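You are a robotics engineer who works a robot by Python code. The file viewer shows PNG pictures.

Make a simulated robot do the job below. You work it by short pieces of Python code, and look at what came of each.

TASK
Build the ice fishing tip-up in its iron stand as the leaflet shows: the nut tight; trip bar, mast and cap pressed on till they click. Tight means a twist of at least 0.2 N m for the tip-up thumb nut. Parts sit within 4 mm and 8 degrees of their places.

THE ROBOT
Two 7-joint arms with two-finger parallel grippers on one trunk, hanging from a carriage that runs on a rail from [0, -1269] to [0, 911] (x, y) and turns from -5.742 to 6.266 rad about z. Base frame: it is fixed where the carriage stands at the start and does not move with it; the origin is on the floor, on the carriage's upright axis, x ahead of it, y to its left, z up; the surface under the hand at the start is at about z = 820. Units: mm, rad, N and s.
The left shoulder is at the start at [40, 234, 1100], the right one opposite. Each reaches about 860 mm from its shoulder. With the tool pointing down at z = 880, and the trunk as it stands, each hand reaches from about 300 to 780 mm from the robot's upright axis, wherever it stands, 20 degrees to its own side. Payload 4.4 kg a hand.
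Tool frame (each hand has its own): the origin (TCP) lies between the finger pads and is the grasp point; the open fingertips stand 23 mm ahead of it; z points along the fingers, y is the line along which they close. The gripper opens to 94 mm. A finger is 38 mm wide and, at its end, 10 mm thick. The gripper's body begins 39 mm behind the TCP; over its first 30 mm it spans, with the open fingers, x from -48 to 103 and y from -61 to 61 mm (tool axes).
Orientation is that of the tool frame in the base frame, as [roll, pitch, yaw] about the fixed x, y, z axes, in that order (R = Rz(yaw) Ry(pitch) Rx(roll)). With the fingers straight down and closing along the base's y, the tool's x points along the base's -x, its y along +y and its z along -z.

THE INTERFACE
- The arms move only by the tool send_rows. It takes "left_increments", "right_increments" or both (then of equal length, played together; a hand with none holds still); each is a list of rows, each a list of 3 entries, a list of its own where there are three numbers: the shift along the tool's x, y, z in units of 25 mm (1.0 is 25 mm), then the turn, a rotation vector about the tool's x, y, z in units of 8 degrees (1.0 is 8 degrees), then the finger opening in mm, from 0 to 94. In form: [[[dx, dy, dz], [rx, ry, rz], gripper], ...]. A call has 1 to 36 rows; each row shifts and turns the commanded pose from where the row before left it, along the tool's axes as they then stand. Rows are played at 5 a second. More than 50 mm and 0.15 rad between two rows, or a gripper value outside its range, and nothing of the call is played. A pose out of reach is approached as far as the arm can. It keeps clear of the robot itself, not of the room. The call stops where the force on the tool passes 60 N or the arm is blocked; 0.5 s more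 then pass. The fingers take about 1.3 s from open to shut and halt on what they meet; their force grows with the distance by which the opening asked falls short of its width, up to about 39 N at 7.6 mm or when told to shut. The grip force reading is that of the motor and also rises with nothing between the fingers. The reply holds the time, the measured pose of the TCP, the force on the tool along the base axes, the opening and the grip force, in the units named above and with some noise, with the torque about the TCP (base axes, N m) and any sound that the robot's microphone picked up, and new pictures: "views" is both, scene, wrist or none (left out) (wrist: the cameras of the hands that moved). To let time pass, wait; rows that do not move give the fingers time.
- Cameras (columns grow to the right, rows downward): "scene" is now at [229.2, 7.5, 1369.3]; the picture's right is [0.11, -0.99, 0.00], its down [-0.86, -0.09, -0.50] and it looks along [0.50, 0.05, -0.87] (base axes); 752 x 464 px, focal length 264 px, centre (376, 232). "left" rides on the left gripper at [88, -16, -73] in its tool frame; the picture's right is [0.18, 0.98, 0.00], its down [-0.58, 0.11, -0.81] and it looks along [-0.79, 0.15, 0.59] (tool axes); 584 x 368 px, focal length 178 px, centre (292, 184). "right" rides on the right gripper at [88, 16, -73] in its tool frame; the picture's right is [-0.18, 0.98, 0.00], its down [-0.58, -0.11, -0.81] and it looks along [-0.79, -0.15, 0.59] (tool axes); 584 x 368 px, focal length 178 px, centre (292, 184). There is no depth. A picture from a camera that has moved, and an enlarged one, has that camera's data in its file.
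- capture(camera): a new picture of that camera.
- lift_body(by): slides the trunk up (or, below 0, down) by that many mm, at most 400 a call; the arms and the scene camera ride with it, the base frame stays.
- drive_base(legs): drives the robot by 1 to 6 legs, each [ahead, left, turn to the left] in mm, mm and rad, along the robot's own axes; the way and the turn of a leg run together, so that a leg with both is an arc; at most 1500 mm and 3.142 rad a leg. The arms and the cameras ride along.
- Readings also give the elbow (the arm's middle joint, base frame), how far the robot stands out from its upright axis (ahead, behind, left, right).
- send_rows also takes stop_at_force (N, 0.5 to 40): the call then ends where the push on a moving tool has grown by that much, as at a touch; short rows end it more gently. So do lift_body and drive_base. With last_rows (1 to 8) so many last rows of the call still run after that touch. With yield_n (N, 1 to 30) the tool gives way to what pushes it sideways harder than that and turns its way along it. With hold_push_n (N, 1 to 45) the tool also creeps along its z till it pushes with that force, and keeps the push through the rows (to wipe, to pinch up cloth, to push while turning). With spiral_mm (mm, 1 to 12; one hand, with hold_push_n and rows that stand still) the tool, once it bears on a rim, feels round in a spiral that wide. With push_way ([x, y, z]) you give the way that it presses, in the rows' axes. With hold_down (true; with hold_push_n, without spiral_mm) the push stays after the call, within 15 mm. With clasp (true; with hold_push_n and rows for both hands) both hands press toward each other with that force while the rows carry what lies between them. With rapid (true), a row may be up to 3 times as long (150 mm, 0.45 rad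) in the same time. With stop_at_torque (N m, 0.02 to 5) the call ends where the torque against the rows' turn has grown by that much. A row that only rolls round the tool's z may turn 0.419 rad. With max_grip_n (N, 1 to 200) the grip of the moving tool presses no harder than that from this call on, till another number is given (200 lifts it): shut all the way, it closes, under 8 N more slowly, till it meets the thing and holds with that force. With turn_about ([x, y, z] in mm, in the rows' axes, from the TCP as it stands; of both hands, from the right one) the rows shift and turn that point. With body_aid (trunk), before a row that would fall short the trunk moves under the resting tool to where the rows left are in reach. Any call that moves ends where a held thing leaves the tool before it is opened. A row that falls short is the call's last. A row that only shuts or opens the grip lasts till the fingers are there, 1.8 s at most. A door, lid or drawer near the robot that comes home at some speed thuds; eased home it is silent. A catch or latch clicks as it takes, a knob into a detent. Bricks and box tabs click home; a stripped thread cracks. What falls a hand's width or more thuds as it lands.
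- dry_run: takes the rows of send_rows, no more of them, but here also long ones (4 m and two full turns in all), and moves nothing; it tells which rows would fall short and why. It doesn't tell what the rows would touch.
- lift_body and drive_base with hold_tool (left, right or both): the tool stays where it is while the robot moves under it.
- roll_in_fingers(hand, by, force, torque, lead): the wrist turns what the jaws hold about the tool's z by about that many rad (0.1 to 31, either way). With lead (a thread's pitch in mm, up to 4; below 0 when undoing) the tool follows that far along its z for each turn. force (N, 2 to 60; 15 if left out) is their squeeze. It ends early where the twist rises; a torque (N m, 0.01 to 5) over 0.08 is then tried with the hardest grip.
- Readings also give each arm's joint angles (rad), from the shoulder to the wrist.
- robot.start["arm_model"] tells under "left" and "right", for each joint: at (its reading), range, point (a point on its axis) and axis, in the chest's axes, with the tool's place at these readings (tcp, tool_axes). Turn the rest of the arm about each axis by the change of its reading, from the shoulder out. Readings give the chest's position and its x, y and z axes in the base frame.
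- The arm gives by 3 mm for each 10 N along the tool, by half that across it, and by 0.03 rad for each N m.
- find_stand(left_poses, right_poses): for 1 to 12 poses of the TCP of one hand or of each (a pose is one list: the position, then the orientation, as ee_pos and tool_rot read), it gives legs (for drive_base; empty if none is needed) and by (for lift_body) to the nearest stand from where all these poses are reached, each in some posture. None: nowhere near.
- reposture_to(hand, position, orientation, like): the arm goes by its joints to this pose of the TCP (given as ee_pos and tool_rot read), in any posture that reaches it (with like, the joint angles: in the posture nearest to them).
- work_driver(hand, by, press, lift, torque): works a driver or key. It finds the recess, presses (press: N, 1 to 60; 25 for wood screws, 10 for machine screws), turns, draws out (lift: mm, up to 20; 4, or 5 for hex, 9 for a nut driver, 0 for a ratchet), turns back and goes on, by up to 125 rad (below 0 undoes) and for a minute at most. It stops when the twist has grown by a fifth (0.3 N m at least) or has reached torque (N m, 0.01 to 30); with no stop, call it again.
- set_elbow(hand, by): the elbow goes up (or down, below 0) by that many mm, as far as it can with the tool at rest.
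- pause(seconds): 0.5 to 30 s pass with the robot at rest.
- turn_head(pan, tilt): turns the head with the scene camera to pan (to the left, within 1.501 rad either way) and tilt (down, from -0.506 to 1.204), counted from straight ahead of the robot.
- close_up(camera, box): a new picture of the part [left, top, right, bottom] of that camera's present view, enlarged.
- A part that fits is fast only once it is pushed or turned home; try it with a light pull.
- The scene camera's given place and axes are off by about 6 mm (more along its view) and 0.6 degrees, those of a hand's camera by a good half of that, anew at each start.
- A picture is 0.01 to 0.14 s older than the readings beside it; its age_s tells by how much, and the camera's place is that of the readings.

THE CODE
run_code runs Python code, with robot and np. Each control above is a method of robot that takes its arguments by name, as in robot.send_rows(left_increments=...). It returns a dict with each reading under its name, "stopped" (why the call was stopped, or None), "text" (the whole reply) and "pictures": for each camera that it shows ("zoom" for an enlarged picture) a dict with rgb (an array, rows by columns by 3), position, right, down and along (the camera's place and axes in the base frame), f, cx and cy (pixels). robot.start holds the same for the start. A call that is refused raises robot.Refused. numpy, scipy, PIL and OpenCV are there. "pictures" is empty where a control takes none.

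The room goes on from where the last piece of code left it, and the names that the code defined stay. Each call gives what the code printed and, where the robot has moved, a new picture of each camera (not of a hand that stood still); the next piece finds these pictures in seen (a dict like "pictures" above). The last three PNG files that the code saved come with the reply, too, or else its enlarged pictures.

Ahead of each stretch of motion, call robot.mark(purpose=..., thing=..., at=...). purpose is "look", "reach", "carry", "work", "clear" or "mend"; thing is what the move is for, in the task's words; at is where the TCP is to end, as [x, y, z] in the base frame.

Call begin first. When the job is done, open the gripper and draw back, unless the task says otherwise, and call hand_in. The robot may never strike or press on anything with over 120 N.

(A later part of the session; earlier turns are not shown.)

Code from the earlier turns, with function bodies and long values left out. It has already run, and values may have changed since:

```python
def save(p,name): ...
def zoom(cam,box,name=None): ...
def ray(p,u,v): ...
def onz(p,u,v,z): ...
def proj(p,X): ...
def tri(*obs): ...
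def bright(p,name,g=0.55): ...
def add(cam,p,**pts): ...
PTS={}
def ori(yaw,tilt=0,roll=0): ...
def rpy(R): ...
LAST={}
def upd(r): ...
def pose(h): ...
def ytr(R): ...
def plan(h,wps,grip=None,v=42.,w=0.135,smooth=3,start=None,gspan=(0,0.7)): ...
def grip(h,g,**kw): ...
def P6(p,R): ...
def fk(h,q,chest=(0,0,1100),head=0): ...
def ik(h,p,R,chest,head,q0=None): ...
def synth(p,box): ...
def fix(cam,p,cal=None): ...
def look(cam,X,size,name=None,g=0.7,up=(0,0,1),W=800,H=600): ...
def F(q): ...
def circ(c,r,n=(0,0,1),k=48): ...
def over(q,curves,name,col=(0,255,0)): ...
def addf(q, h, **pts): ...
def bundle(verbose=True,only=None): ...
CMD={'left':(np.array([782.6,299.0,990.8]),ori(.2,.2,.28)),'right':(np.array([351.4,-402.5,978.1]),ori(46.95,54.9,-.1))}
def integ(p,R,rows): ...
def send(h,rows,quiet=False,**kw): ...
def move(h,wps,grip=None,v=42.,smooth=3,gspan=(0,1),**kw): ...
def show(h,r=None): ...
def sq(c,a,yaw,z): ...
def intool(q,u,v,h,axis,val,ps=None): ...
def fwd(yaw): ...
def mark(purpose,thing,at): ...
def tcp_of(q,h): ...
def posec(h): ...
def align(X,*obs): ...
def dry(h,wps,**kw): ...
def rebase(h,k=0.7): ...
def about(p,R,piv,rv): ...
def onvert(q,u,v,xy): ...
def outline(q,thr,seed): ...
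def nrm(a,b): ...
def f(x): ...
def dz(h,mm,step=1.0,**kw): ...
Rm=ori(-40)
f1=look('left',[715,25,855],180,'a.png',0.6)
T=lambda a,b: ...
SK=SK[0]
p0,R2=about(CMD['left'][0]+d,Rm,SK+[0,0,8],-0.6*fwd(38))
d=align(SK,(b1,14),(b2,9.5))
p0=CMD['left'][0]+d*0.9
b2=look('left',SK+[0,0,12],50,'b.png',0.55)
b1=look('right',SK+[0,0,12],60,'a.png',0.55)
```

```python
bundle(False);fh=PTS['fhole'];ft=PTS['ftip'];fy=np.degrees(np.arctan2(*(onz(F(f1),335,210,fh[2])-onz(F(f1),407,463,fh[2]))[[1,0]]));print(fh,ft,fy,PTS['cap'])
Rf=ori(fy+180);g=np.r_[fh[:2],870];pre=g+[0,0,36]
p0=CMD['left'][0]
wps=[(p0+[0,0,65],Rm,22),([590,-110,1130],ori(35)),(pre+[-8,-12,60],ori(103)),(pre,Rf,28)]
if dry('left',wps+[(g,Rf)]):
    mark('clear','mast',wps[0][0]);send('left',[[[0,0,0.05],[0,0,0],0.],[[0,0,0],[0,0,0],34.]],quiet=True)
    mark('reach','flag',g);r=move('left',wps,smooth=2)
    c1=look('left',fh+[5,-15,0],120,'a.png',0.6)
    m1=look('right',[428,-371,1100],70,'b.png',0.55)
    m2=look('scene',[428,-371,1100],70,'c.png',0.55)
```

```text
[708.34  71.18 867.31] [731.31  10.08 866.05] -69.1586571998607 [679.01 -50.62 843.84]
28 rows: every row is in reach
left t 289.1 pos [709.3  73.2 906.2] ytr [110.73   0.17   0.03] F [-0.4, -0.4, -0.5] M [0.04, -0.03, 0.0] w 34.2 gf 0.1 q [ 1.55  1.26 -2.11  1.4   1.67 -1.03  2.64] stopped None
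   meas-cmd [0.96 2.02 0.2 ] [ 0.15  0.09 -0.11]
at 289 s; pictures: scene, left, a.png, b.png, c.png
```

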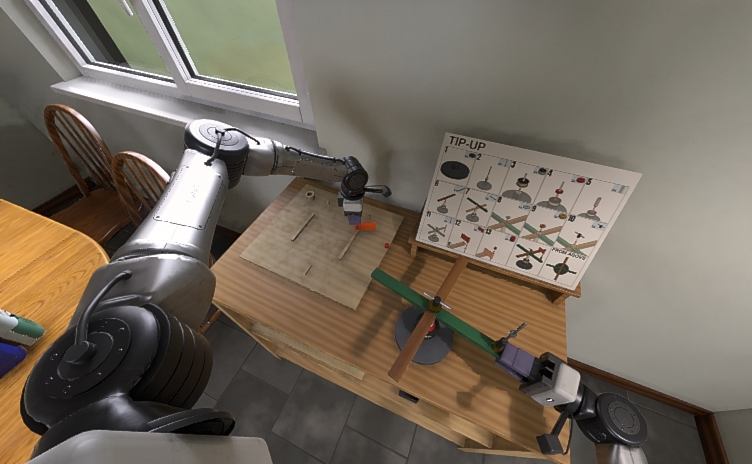

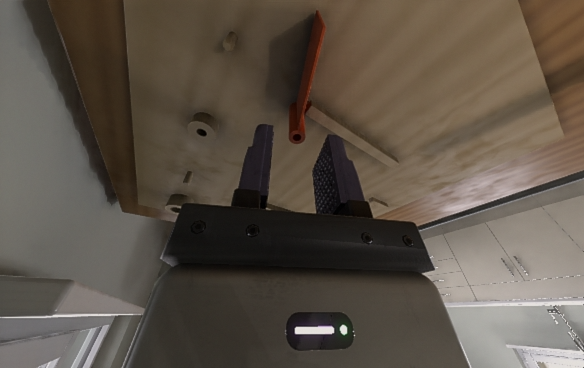

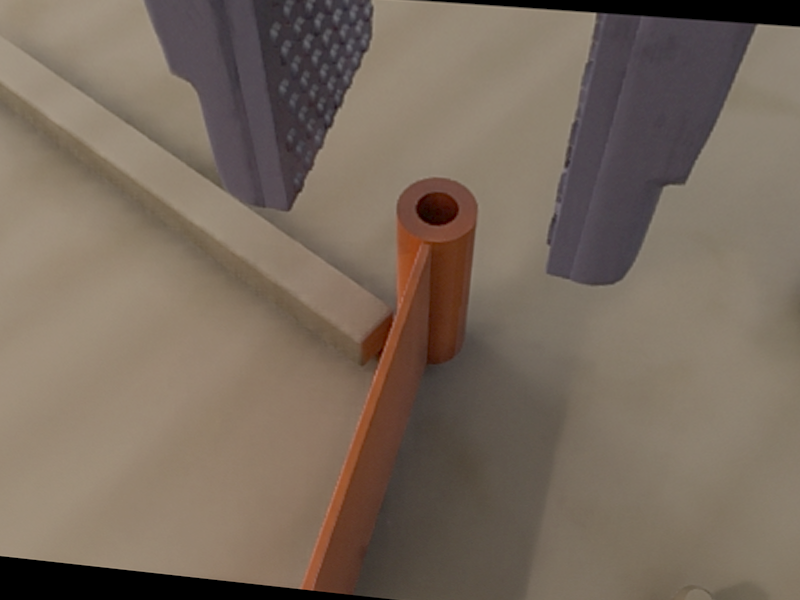

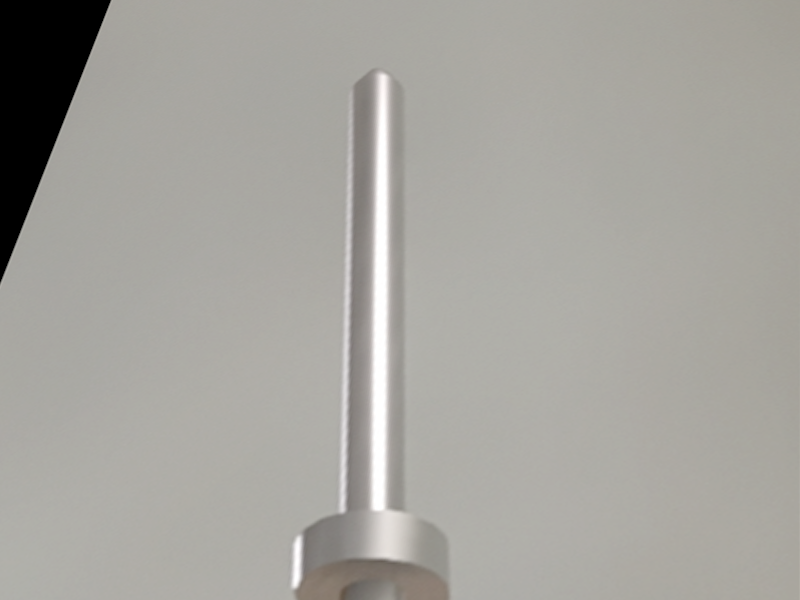

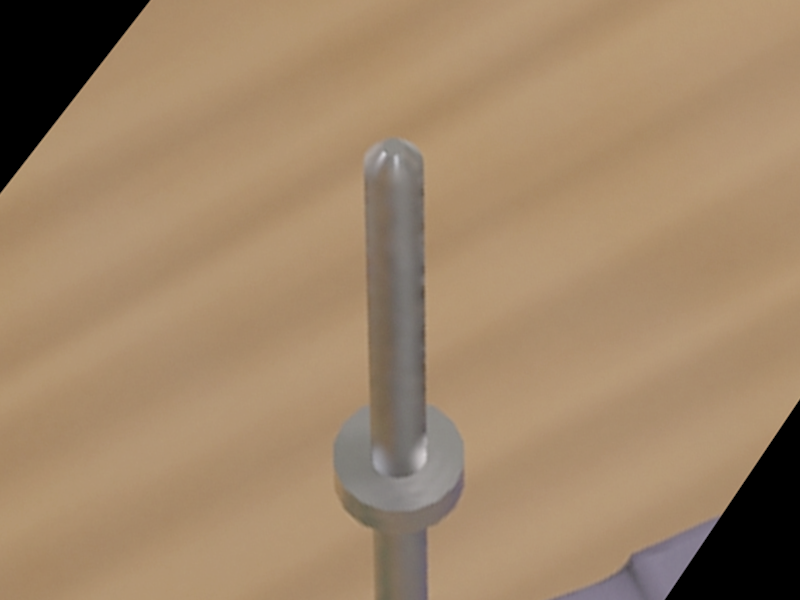

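```python
MT=tri((F(m1),378,74),(F(m2),394,146));print(MT);MT=MT[0]
rp=fix('right',robot.capture(camera='right')['pictures']['right']);print(proj(rp,MT),proj(rp,MT+[0,0,10]))
h=onz(F(c1),437,208,fh[2]);print(h,np.degrees(np.arctan2(*(onz(F(c1),309,586,fh[2])-h)[[1,0]])),posec('left')[0])
rebase('left',1);g=np.r_[(h[:2]+fh[:2])/2,870]
r=move('left',[(g,Rf)],v=18,smooth=1.5)
r=grip('left',0,max_grip_n=20)
if 10<LAST['left_gripper_width']<15:
    Rp=ori(-102.6);hv=MT+[0,0,42+7];p0=CMD['left'][0]
    wps=[(p0+[0,0,25],Rf,14),([650,0,1060],ori(60)),([560,-170,1185],ori(-30)),(hv+[12,18,16],ori(-99)),(hv,Rp,16)]
    if dry('left',wps+[(hv-[0,0,58],Rp)]):
        mark('carry','flag',hv-[0,0,57]);r=move('left',wps,smooth=2)
        b1=look('right',MT+[0,0,4],45,'a.png',0.5)
        b2=look('left',MT+[0,0,15],100,'b.png',0.55)
```

```text
(array([ 426.87, -369.52, 1126.43]), array([0.23, 0.23]))
[516.45 107.31] [535.59 104.49]
[707.32  73.93 867.31] -68.67604340866778 [709.1   74.08 906.23]
left t 290.3 pos [708.6  71.8 869.3] ytr [111.07  -0.34  -0.09] F [-0.1, 0.3, 0.6] M [-0.02, 0.04, -0.01] w 34.2 gf 0.0 q [ 1.46  1.22 -2.1   1.34  1.7  -0.94  2.63] stopped None
   meas-cmd [ 0.77 -0.76 -0.7 ] [-0.29 -0.21  0.23]
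left t 292.0 pos [708.6  72.2 869.3] ytr [111.07  -0.34  -0.09] F [0.9, 0.2, 0.3] M [-0.07, 0.0, -0.03] w 12.3 gf 20.3 q [ 1.46  1.22 -2.1   1.34  1.69 -0.94  2.63] stopped None
  > left_mean force: [0.12, -0.05, -0.02]
  > right_mean force: [0.21, 0.69, 0.05]
   meas-cmd [ 0.77 -0.36 -0.7 ] [-0.29 -0.21  0.23]
35 rows: every row is in reach
left t 299.0 pos [ 427.7 -371.3 1173.4] ytr [-102.54    0.11    0.26] F [0.5, 0.1, 0.3] M [-0.05, 0.02, -0.05] w 12.3 gf 20.6 q [ 1.84  0.45 -1.68  1.82  1.81 -1.52  0.17] stopped None
   meas-cmd [ 0.83 -1.78 -2.03] [-0.17 -0.23  0.06]
at 299 s; pictures: scene, left, a.png, b.png
```

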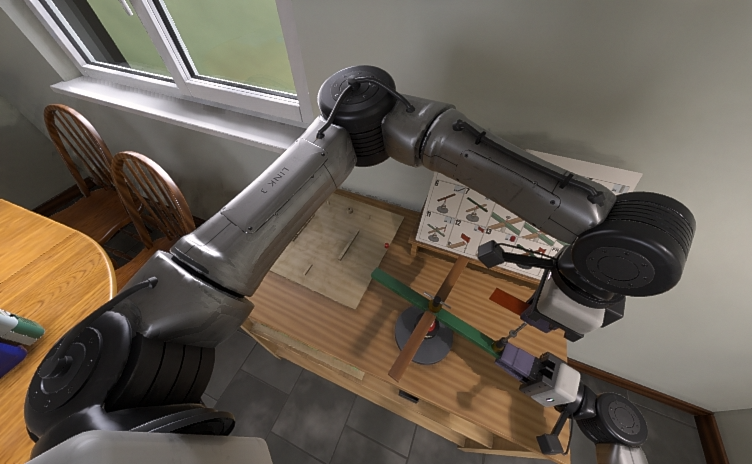

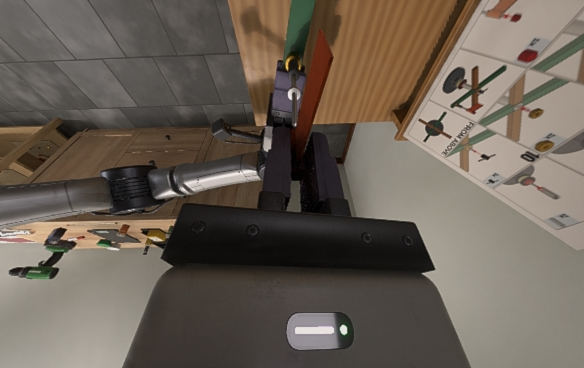

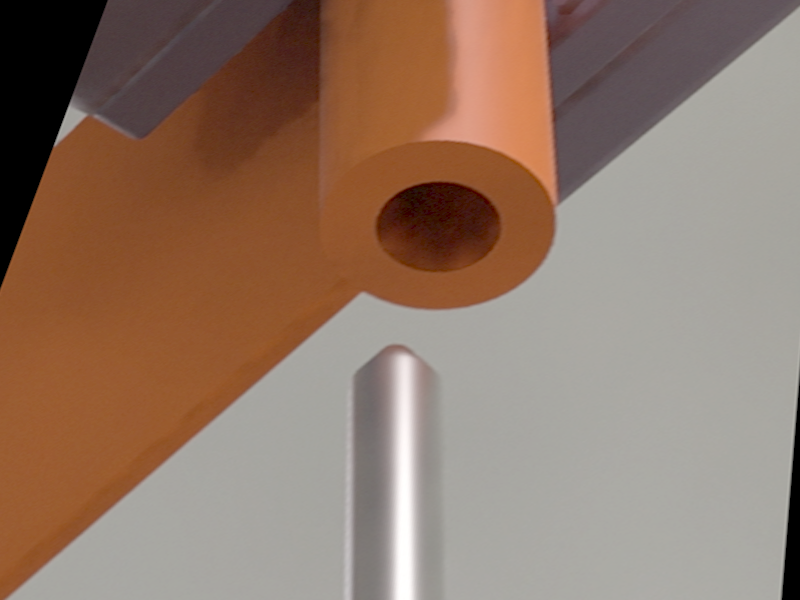

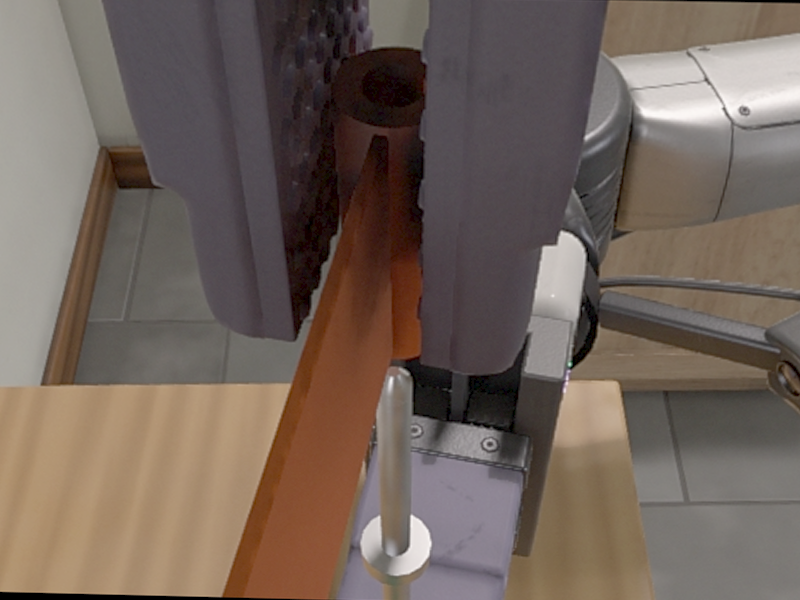

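```python
d=align(MT,(b1,-42),(b2,4));print(d)
zf=pose('left')[0][2]-2;by=np.degrees(np.arctan2(*(onz(F(b2),391,87,zf)-onz(F(b2),231,595,zf))[[1,0]]));print('blade',by)
p0=CMD['left'][0]+d
r=move('left',[(p0-[0,0,3],Rp,2),(p0-[0,0,50],Rp),(p0-[0,0,59],Rp,2)],v=4.5,smooth=1,stop_at_force=3)
b1=look('right',MT+[0,0,-45],60,'a.png',0.5)
b2=look('left',MT+[0,0,-25],100,'b.png',0.55)
```

```text
[-0.51  2.49  0.  ]
blade -101.80092520844357
left t 303.3 pos [ 427.3 -368.8 1116.7] ytr [-102.42    0.11    0.26] F [0.5, 0.3, 0.1] M [-0.01, 0.0, -0.02] w 12.3 gf 20.5 q [ 1.76  0.45 -1.74  1.86  1.71 -1.44  0.19] stopped stopped in row 18 (left hand): the force on the tool changed by as much as was asked; the commanded pose now lies on the row's line, as far along as the tool got
  > stopped in row 18 (left hand): the force on the tool changed by as much as was asked; the commanded pose now lies on the row's line, as far along as the tool got
   meas-cmd [0. 0. 0.] [0. 0. 0.]
at 303 s; pictures: scene, left, a.png, b.png
```

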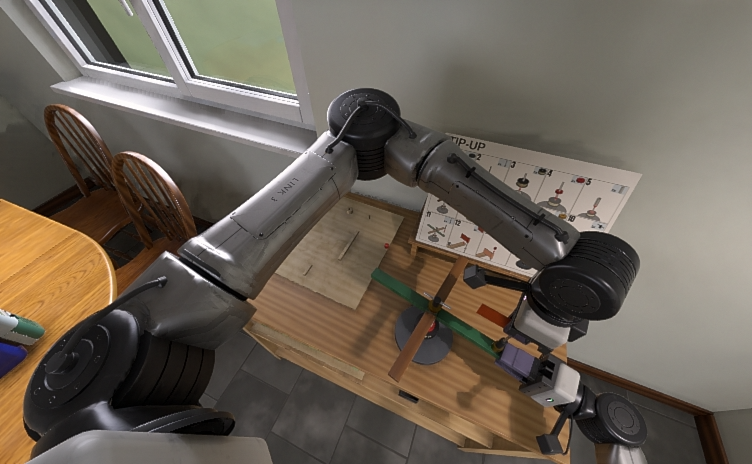

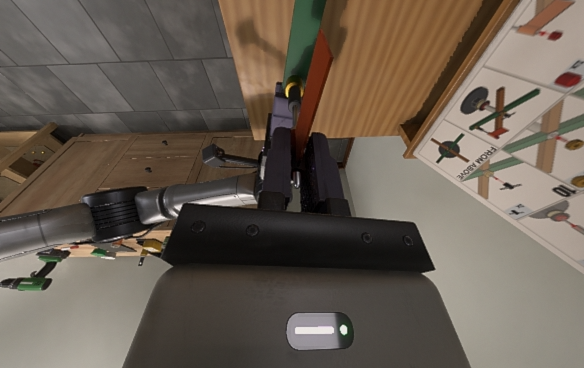

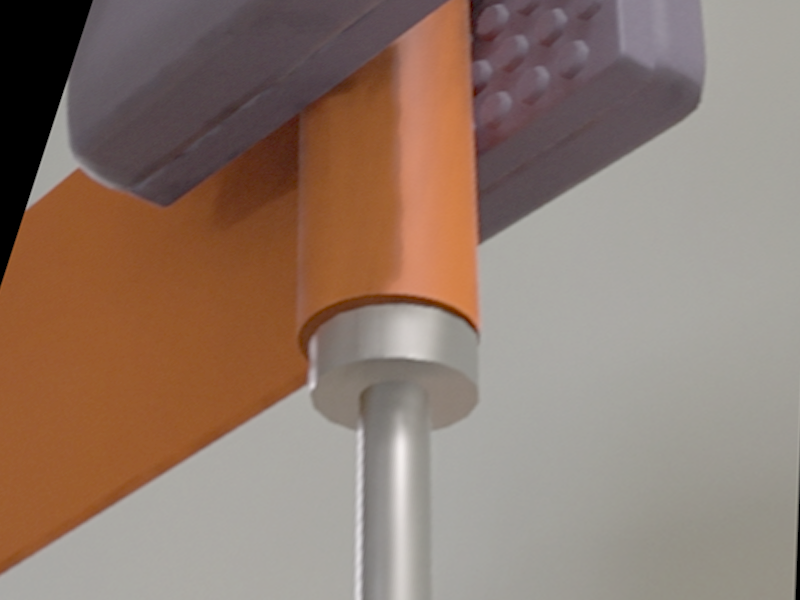

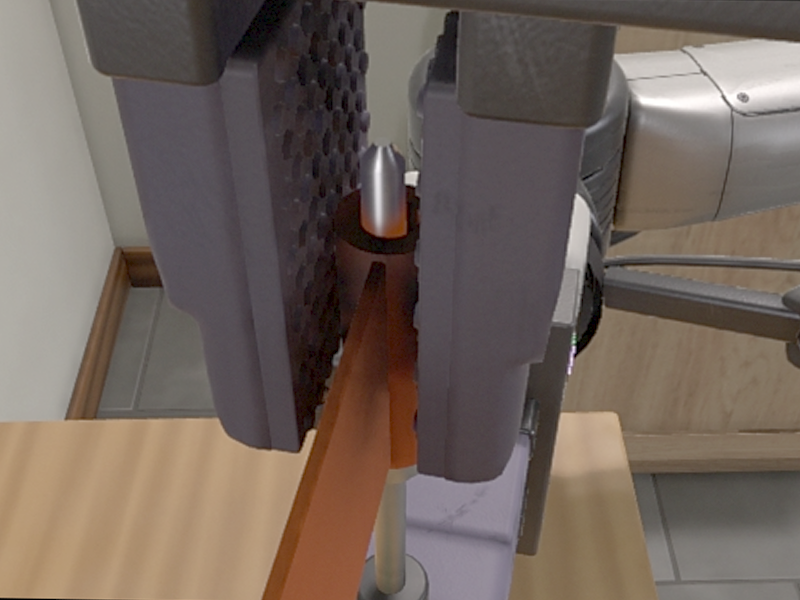

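```python
cp=PTS['cap'];Rc2=ori(-92);g=np.r_[cp[:2],853];pre=g+[0,0,30]
rebase('left',1);p0=CMD['left'][0]
wps=[(p0+[0,0,58],Rp,22),([600,-130,1110],ori(-95)),(pre+[-6,-4,85],Rc2),(pre,Rc2,30)]
if dry('left',wps+[(g,Rc2)]):
    mark('clear','flag',wps[0][0]);grip('left',34,quiet=True)
    mark('reach','cap',g);r=move('left',wps,smooth=2)
    c1=look('left',cp+[0,0,3],80,'a.png',0.55)
    c2=look('scene',cp+[0,-20,25],190,'b.png',0.55)
    m2=look('scene',[440,-320,1060],250,'c.png',0.6)
```

```text
21 rows: every row is in reach
left t 308.4 pos [679.7 -51.1 884. ] ytr [-91.99  -0.06   0.03] F [0.3, 0.2, -0.1] M [0.01, 0.02, -0.01] w 34.3 gf 0.1 q [ 1.39  1.09 -1.92  1.48  1.52 -1.06 -0.58] stopped None
   meas-cmd [ 0.69 -0.48  1.  ] [ 0.06 -0.04  0.01]
at 308 s; pictures: scene, left, a.png, b.png, c.png
```

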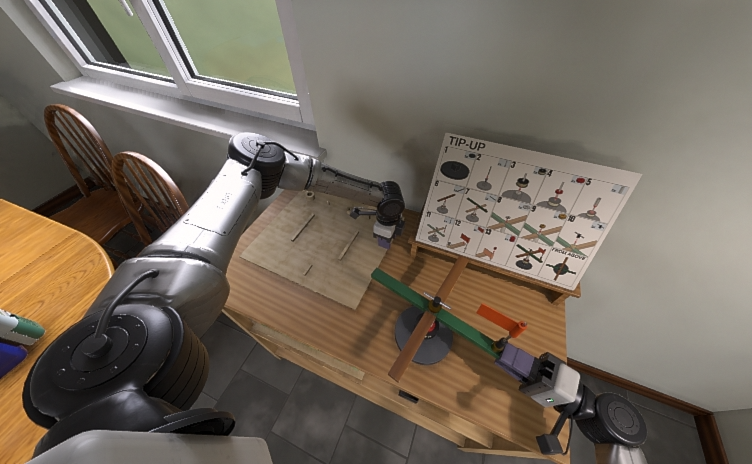

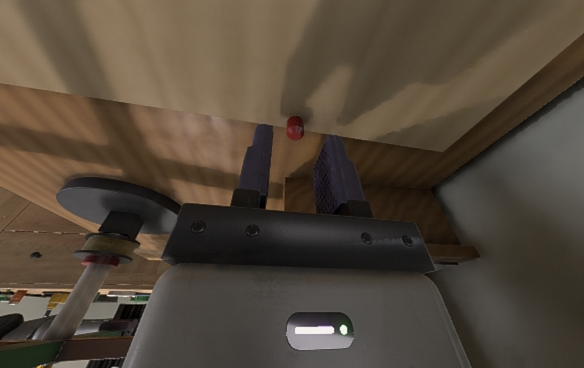

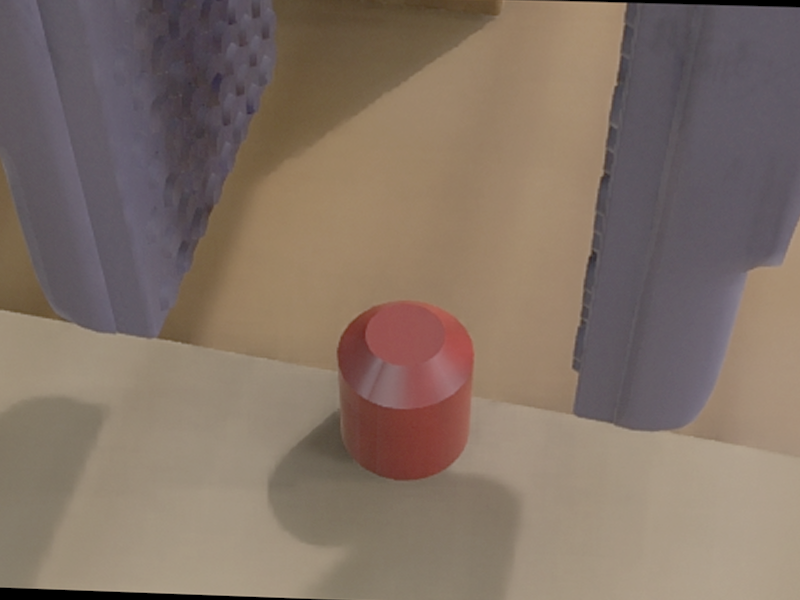

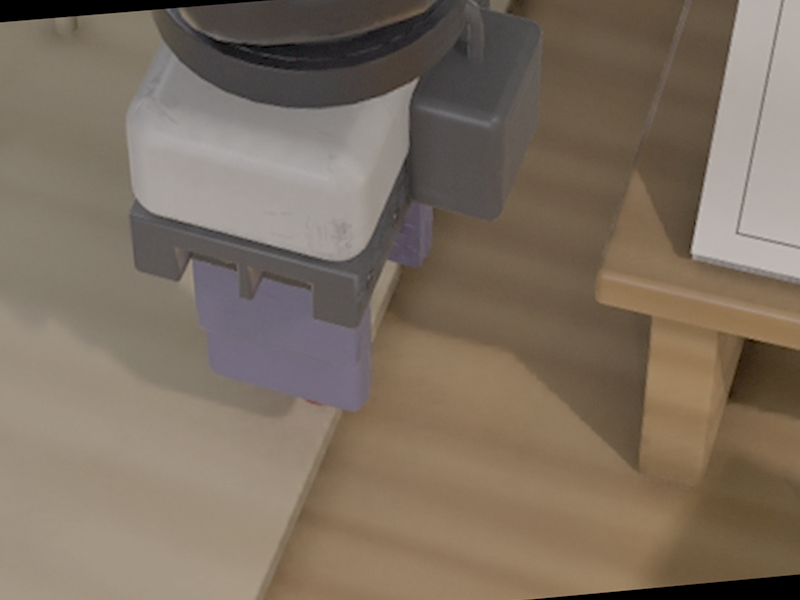

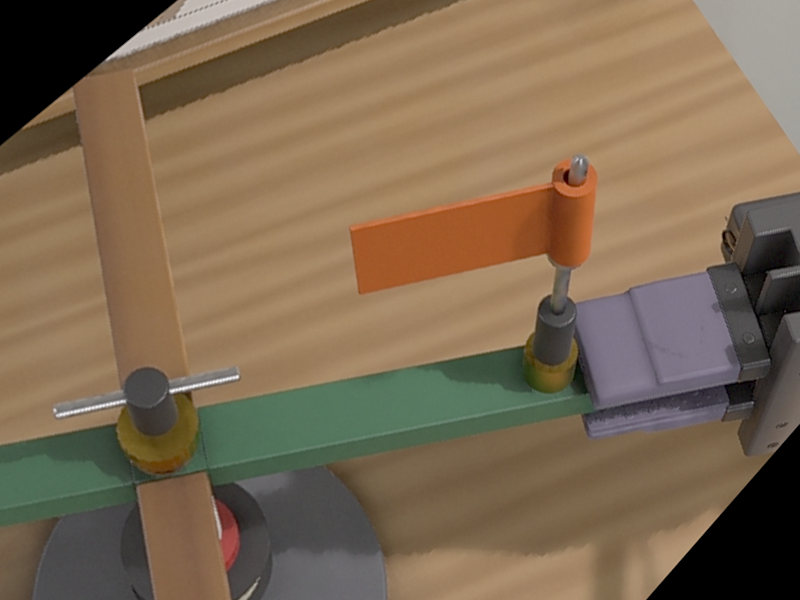

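```python
h=onz(F(c1),405,336,cp[2]);print(h,posec('left')[0])
rebase('left',1);g=np.r_[(h[:2]+cp[:2])/2,853.5]
r=move('left',[(g,Rc2)],v=14,smooth=1.5)
r=grip('left',0,max_grip_n=30)
c1=look('left',cp+[0,0,0],70,'c.png',0.55)
if 11<LAST['left_gripper_width']<15:
    Rp=ori(-60);hv=MT+[0,0,25.5+8];p0=CMD['left'][0]
    wps=[(p0+[0,0,40],Rc2,20),([650,-60,1040],ori(-88)),([540,-240,1178],ori(-68)),(hv+[14,14,18],Rp),(hv,Rp,16)]
    if dry('left',wps+[(hv-[0,0,20],Rp)]):
        mark('carry','cap',hv-[0,0,17]);r=move('left',wps,smooth=2)
        b1=look('right',MT+[0,0,2],45,'a.png',0.5)
        b2=look('left',MT+[0,0,6],60,'b.png',0.55)
```

```text
[678.11 -48.57 843.84] [677.86 -49.95 882.75]
left t 309.6 pos [677.6 -50.5 854.5] ytr [-92.11  -0.06   0.03] F [-0.4, 0.1, -0.6] M [-0.03, -0.01, -0.01] w 34.3 gf 0.1 q [ 1.33  1.06 -1.92  1.43  1.51 -1.   -0.59] stopped None
   meas-cmd [-0.96 -0.91  1.  ] [ 0.06 -0.04 -0.11]
left t 311.0 pos [677.8 -50.4 854.4] ytr [-92.11  -0.06   0.03] F [-0.4, 0.3, -0.6] M [-0.01, 0.02, 0.0] w 13.1 gf 24.4 q [ 1.33  1.06 -1.92  1.43  1.51 -1.   -0.59] stopped None
  > left_mean force: [-0.27, -0.24, 0.02]
  > right_mean force: [-0.03, 0.2, -0.04]
   meas-cmd [-0.76 -0.81  0.9 ] [ 0.06 -0.04 -0.11]
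21 rows: every row is in reach
left t 315.1 pos [ 427.2 -371.2 1161.6] ytr [-60.25  -0.34   0.02] F [-0.2, 0.1, 0.1] M [0.0, -0.01, -0.01] w 13.0 gf 24.4 q [ 1.84  0.45 -1.71  1.83  1.8  -1.49  0.91] stopped None
   meas-cmd [ 0.33 -1.68  1.67] [ 0.31  0.15 -0.25]
at 315 s; pictures: scene, left, c.png, a.png, b.png
```

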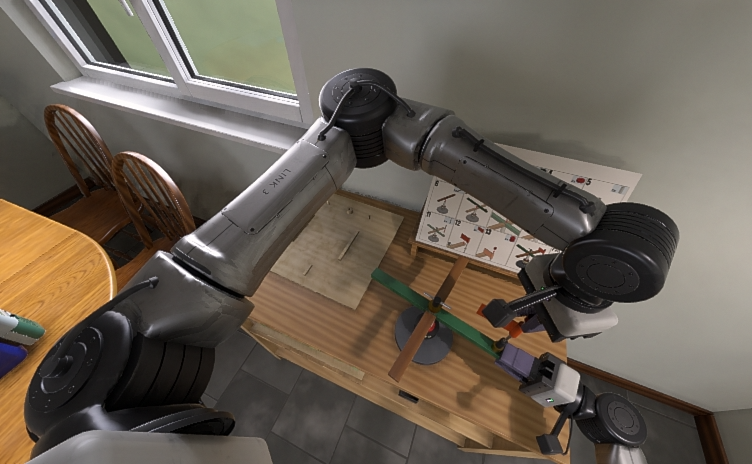

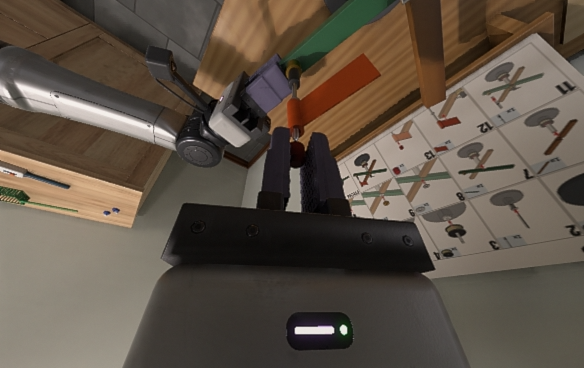

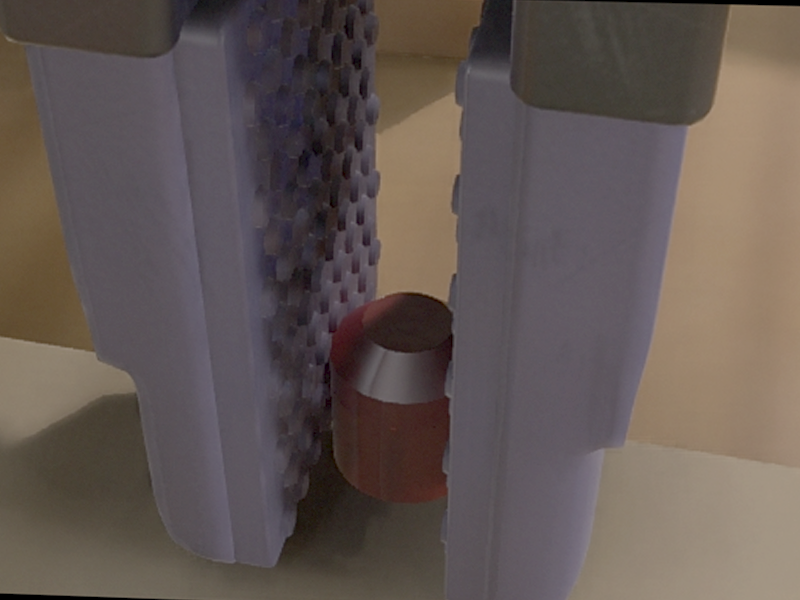

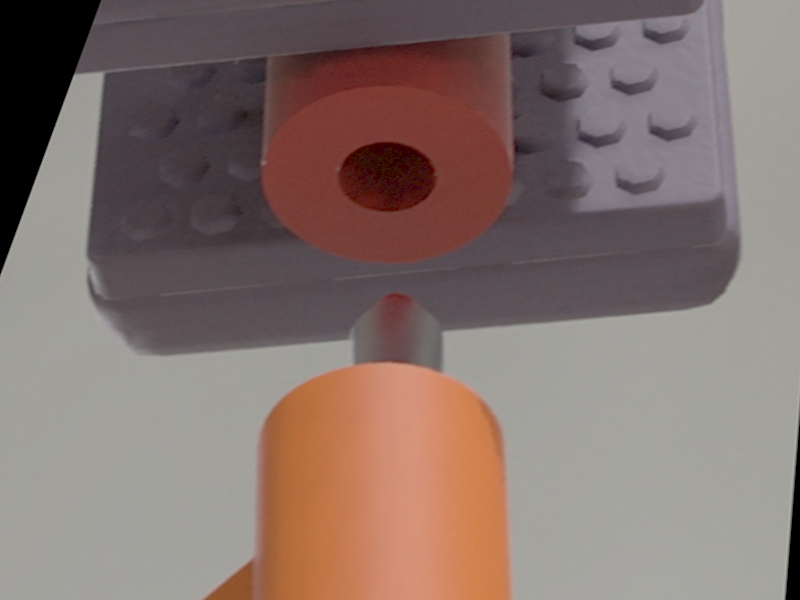

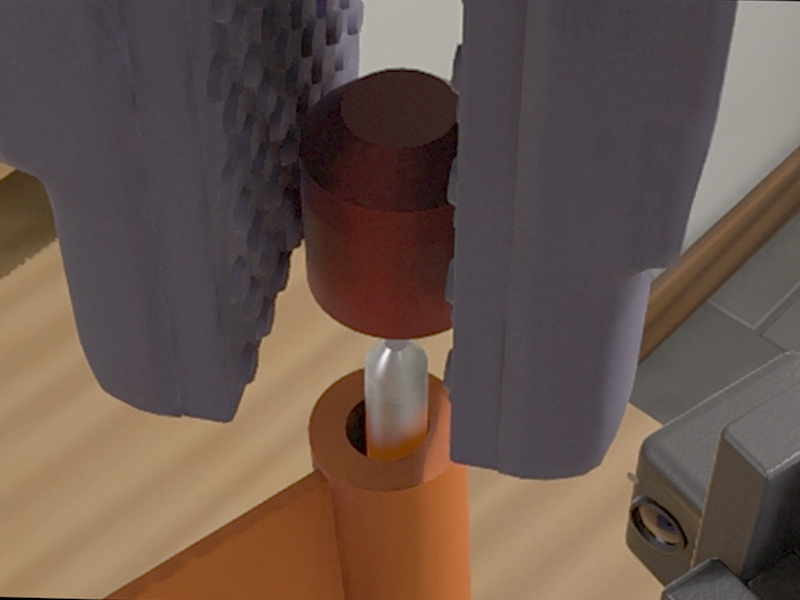

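```python
d=align(MT,(b1,10),(b2,-3));print(d)
p0=CMD['left'][0]+d
mark('work','press the cap on',p0-[0,0,20])
r=move('left',[(p0-[0,0,3],Rp),(p0-[0,0,24],Rp,2)],v=3,smooth=1,stop_at_force=10);print(LAST['right_ft_force'])
b1=look('right',MT+[0,0,-8],45,'a.png',0.5)
b2=look('left',MT+[0,0,-8],60,'b.png',0.5)
```

```text
[ 0.55 -0.27  0.  ]
left t 318.0 pos [ 427.6 -371.4 1141.4] ytr [-60.19  -0.    -0.15] F [-0.9, -0.1, 8.2] M [-0.03, 0.04, 0.04] w 13.0 gf 24.2 q [ 1.81  0.45 -1.72  1.84  1.76 -1.47  0.91] stopped None
  > heard: snap
   meas-cmd [0. 0. 0.] [0. 0. 0.]
[0.2, -0.7, 0.5]
at 318 s; pictures: scene, left, a.png, b.png
```

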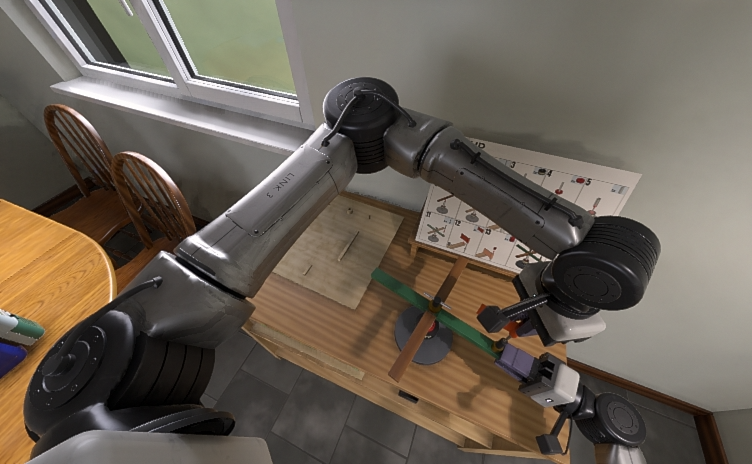

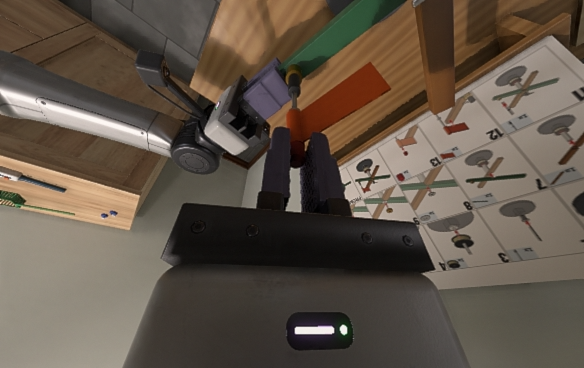

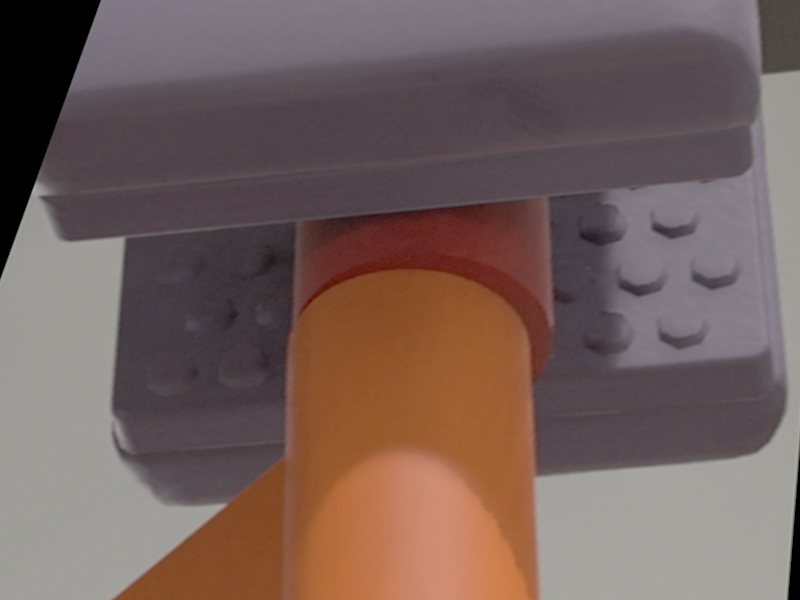

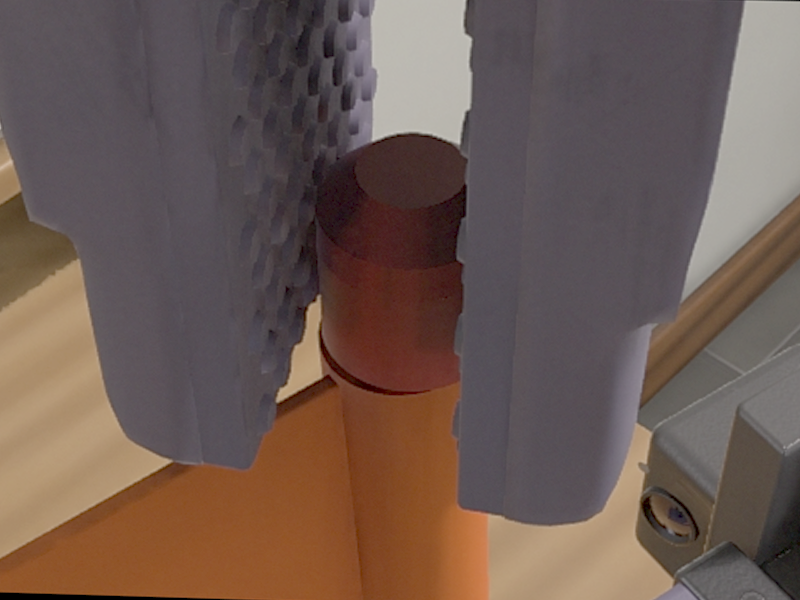

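```python
mark('work','try the cap with a light pull',pose('left')[0]+[0,0,2])
r=dz('left',6,2.0)
b1=look('right',MT+[0,0,-8],45,'a.png',0.5)
b2=look('left',MT+[0,0,-8],60,'b.png',0.5)
b3=look('right',SK+[0,0,12],60,'c.png',0.55)
```

```text
left t 319.0 pos [ 428.5 -369.4 1141.8] ytr [-60.19  -0.34   0.03] F [0.1, 0.2, -1.7] M [-0.06, 0.01, 0.02] w 13.0 gf 24.5 q [ 1.81  0.45 -1.72  1.84  1.77 -1.47  0.91] stopped None
  > left_mean force: [-0.5, -0.01, -1.62]
  > right_mean force: [0.39, 0.54, 0.16]
   meas-cmd [0. 0. 0.] [0. 0. 0.]
at 319 s; pictures: scene, a.png, b.png, c.png
```

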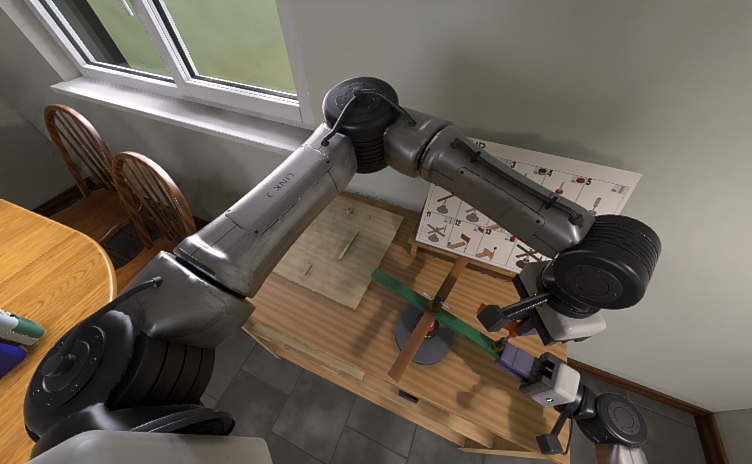

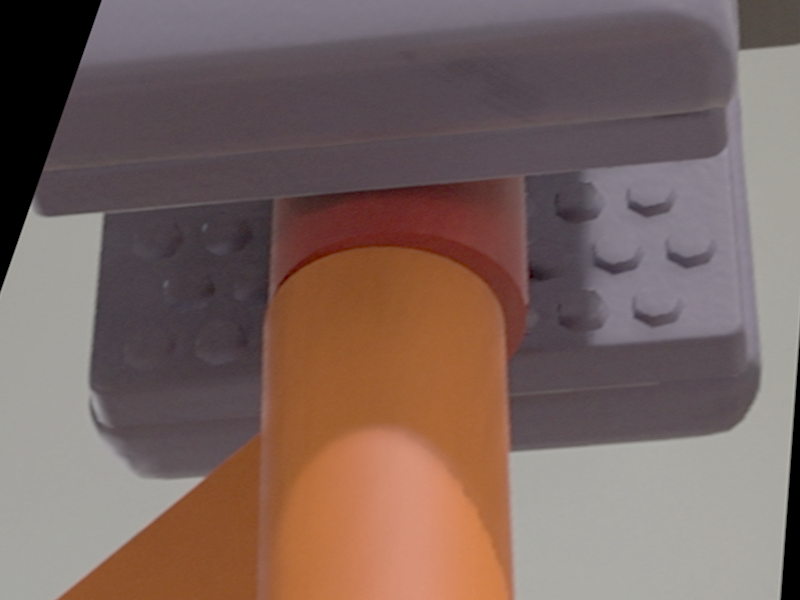

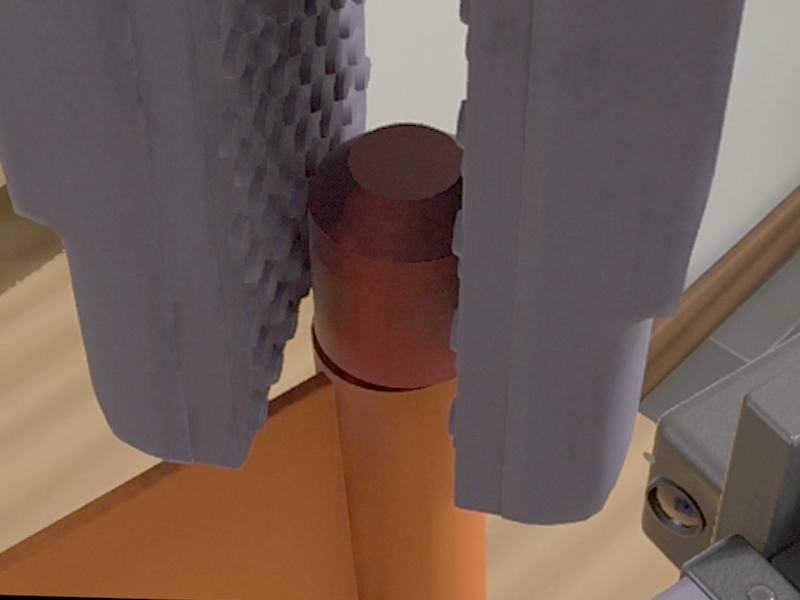

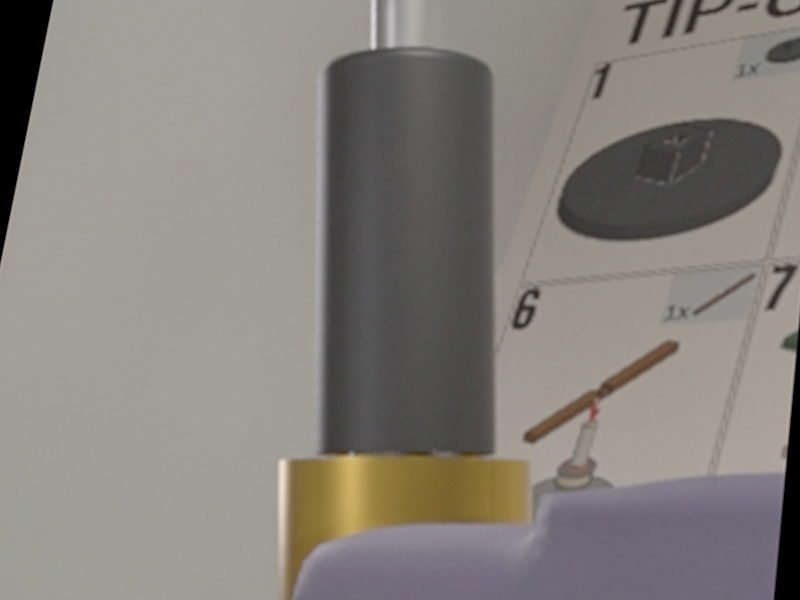

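```python
p0=CMD['left'][0]
wps=[(p0+[0,0,60],Rp,22),([560,-370,1250],Rp)]
if dry('left',wps):
    mark('clear','cap',wps[-1][0]);send('left',[[[0,0,0.07],[0,0,0],0.],[[0,0,0],[0,0,0],36.]],quiet=True)
    r=move('left',wps,grip=80,gspan=(0.35,1),smooth=2)
k1=look('right',[459,-239,875],110,'a.png',0.45)
k2=look('scene',[455,-250,1000],420,'b.png',0.6)
over(k1,[sq([458.6,-238.8],32,-11.3,865),sq([458.6,-238.8],32,-11.3,834)],'c.png')
```

```text
10 rows: every row is in reach
left t 322.1 pos [ 560.1 -369.7 1251.5] ytr [-59.79   0.29  -0.32] F [-0.2, 0.2, -0.7] M [0.01, 0.01, -0.02] w 80.2 gf 0.1 q [ 1.91  0.47 -1.66  1.39  1.86 -1.68  0.48] stopped None
   meas-cmd [0.1 0.3 1.5] [-0.41  0.13  0.21]
at 322 s; pictures: scene, left, a.png, b.png, c.png
```

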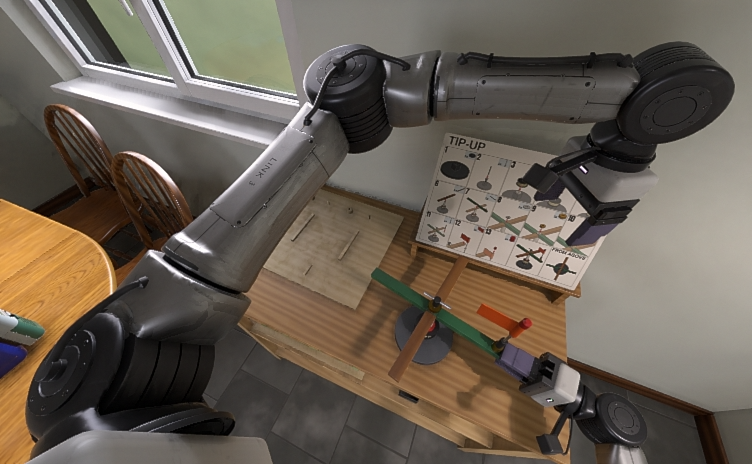

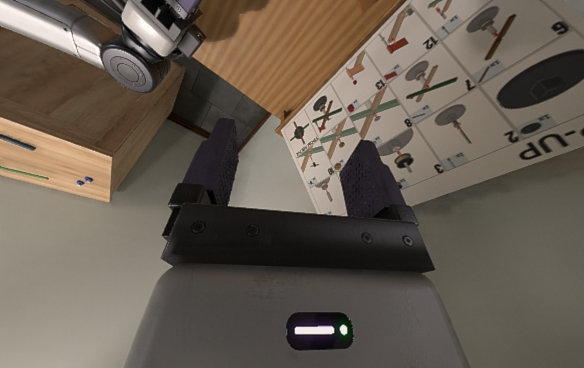

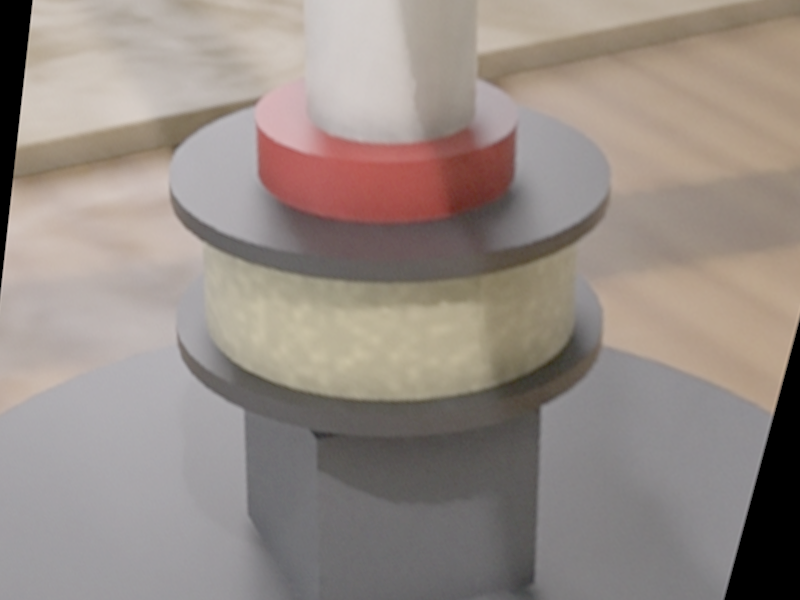

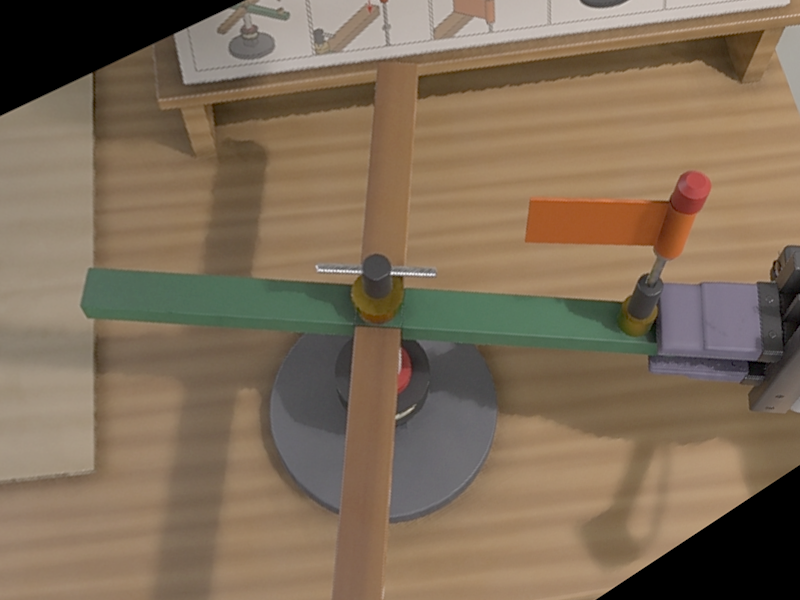

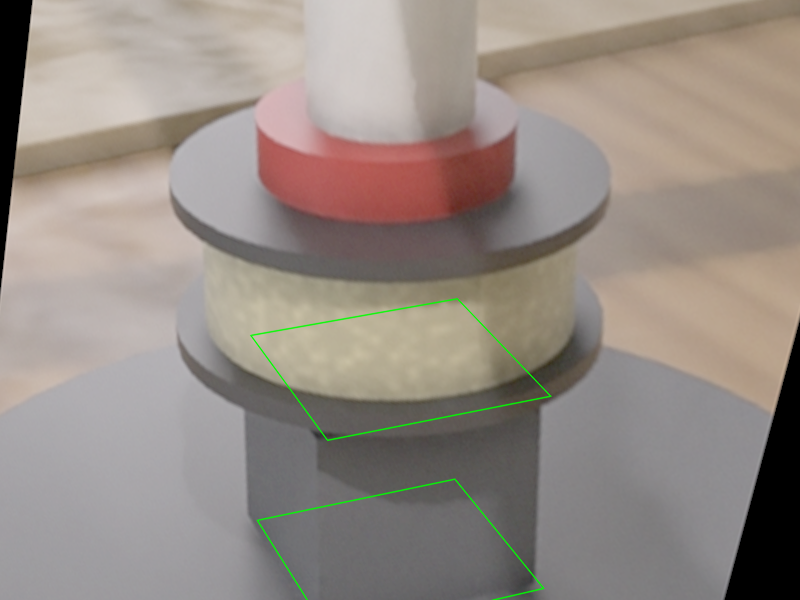

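```python
def az(q,a,b,z): d=onz(F(q),*b,z)-onz(F(q),*a,z);return round(float(np.degrees(np.arctan2(d[1],d[0]))),1)
print('green',az(k2,(81,304),(655,339),990),az(k2,(89,267),(620,301),990),'brown',az(k2,(384,599),(417,63),990),'bar',az(k2,(316,268),(437,273),1031),'flag',az(k2,(530,199),(668,202),1114))
```

```text
green -103.0 -103.3 brown -12.4 bar -101.9 flag -100.7
at 322 s; pictures: none, as the robot has not moved
```

```python
p1,R1=about(*CMD['right'],np.array([458.6,-238.8,981.]),np.array([0,0,1.6]))
mark('work','square the rails to the stand',p1)
r=move('right',[(p1,R1)],v=1.2,smooth=1,stop_at_force=3)
k2=look('scene',[455,-250,1000],420,'b.png',0.6)
```

```text
right t 323.3 pos [ 424.4 -404.9  981.9] ytr [-11.26  -0.    89.99] F [0.1, 0.2, 0.0] M [0.01, 0.05, 0.08] w 15.0 gf 22.5 q [ 0.82  0.34 -1.08  1.3   2.44 -1.19 -0.04] stopped None
   meas-cmd [ 0.23  0.14 -1.87] [-0.01  0.   -0.16]
at 323 s; pictures: scene, right, b.png
```

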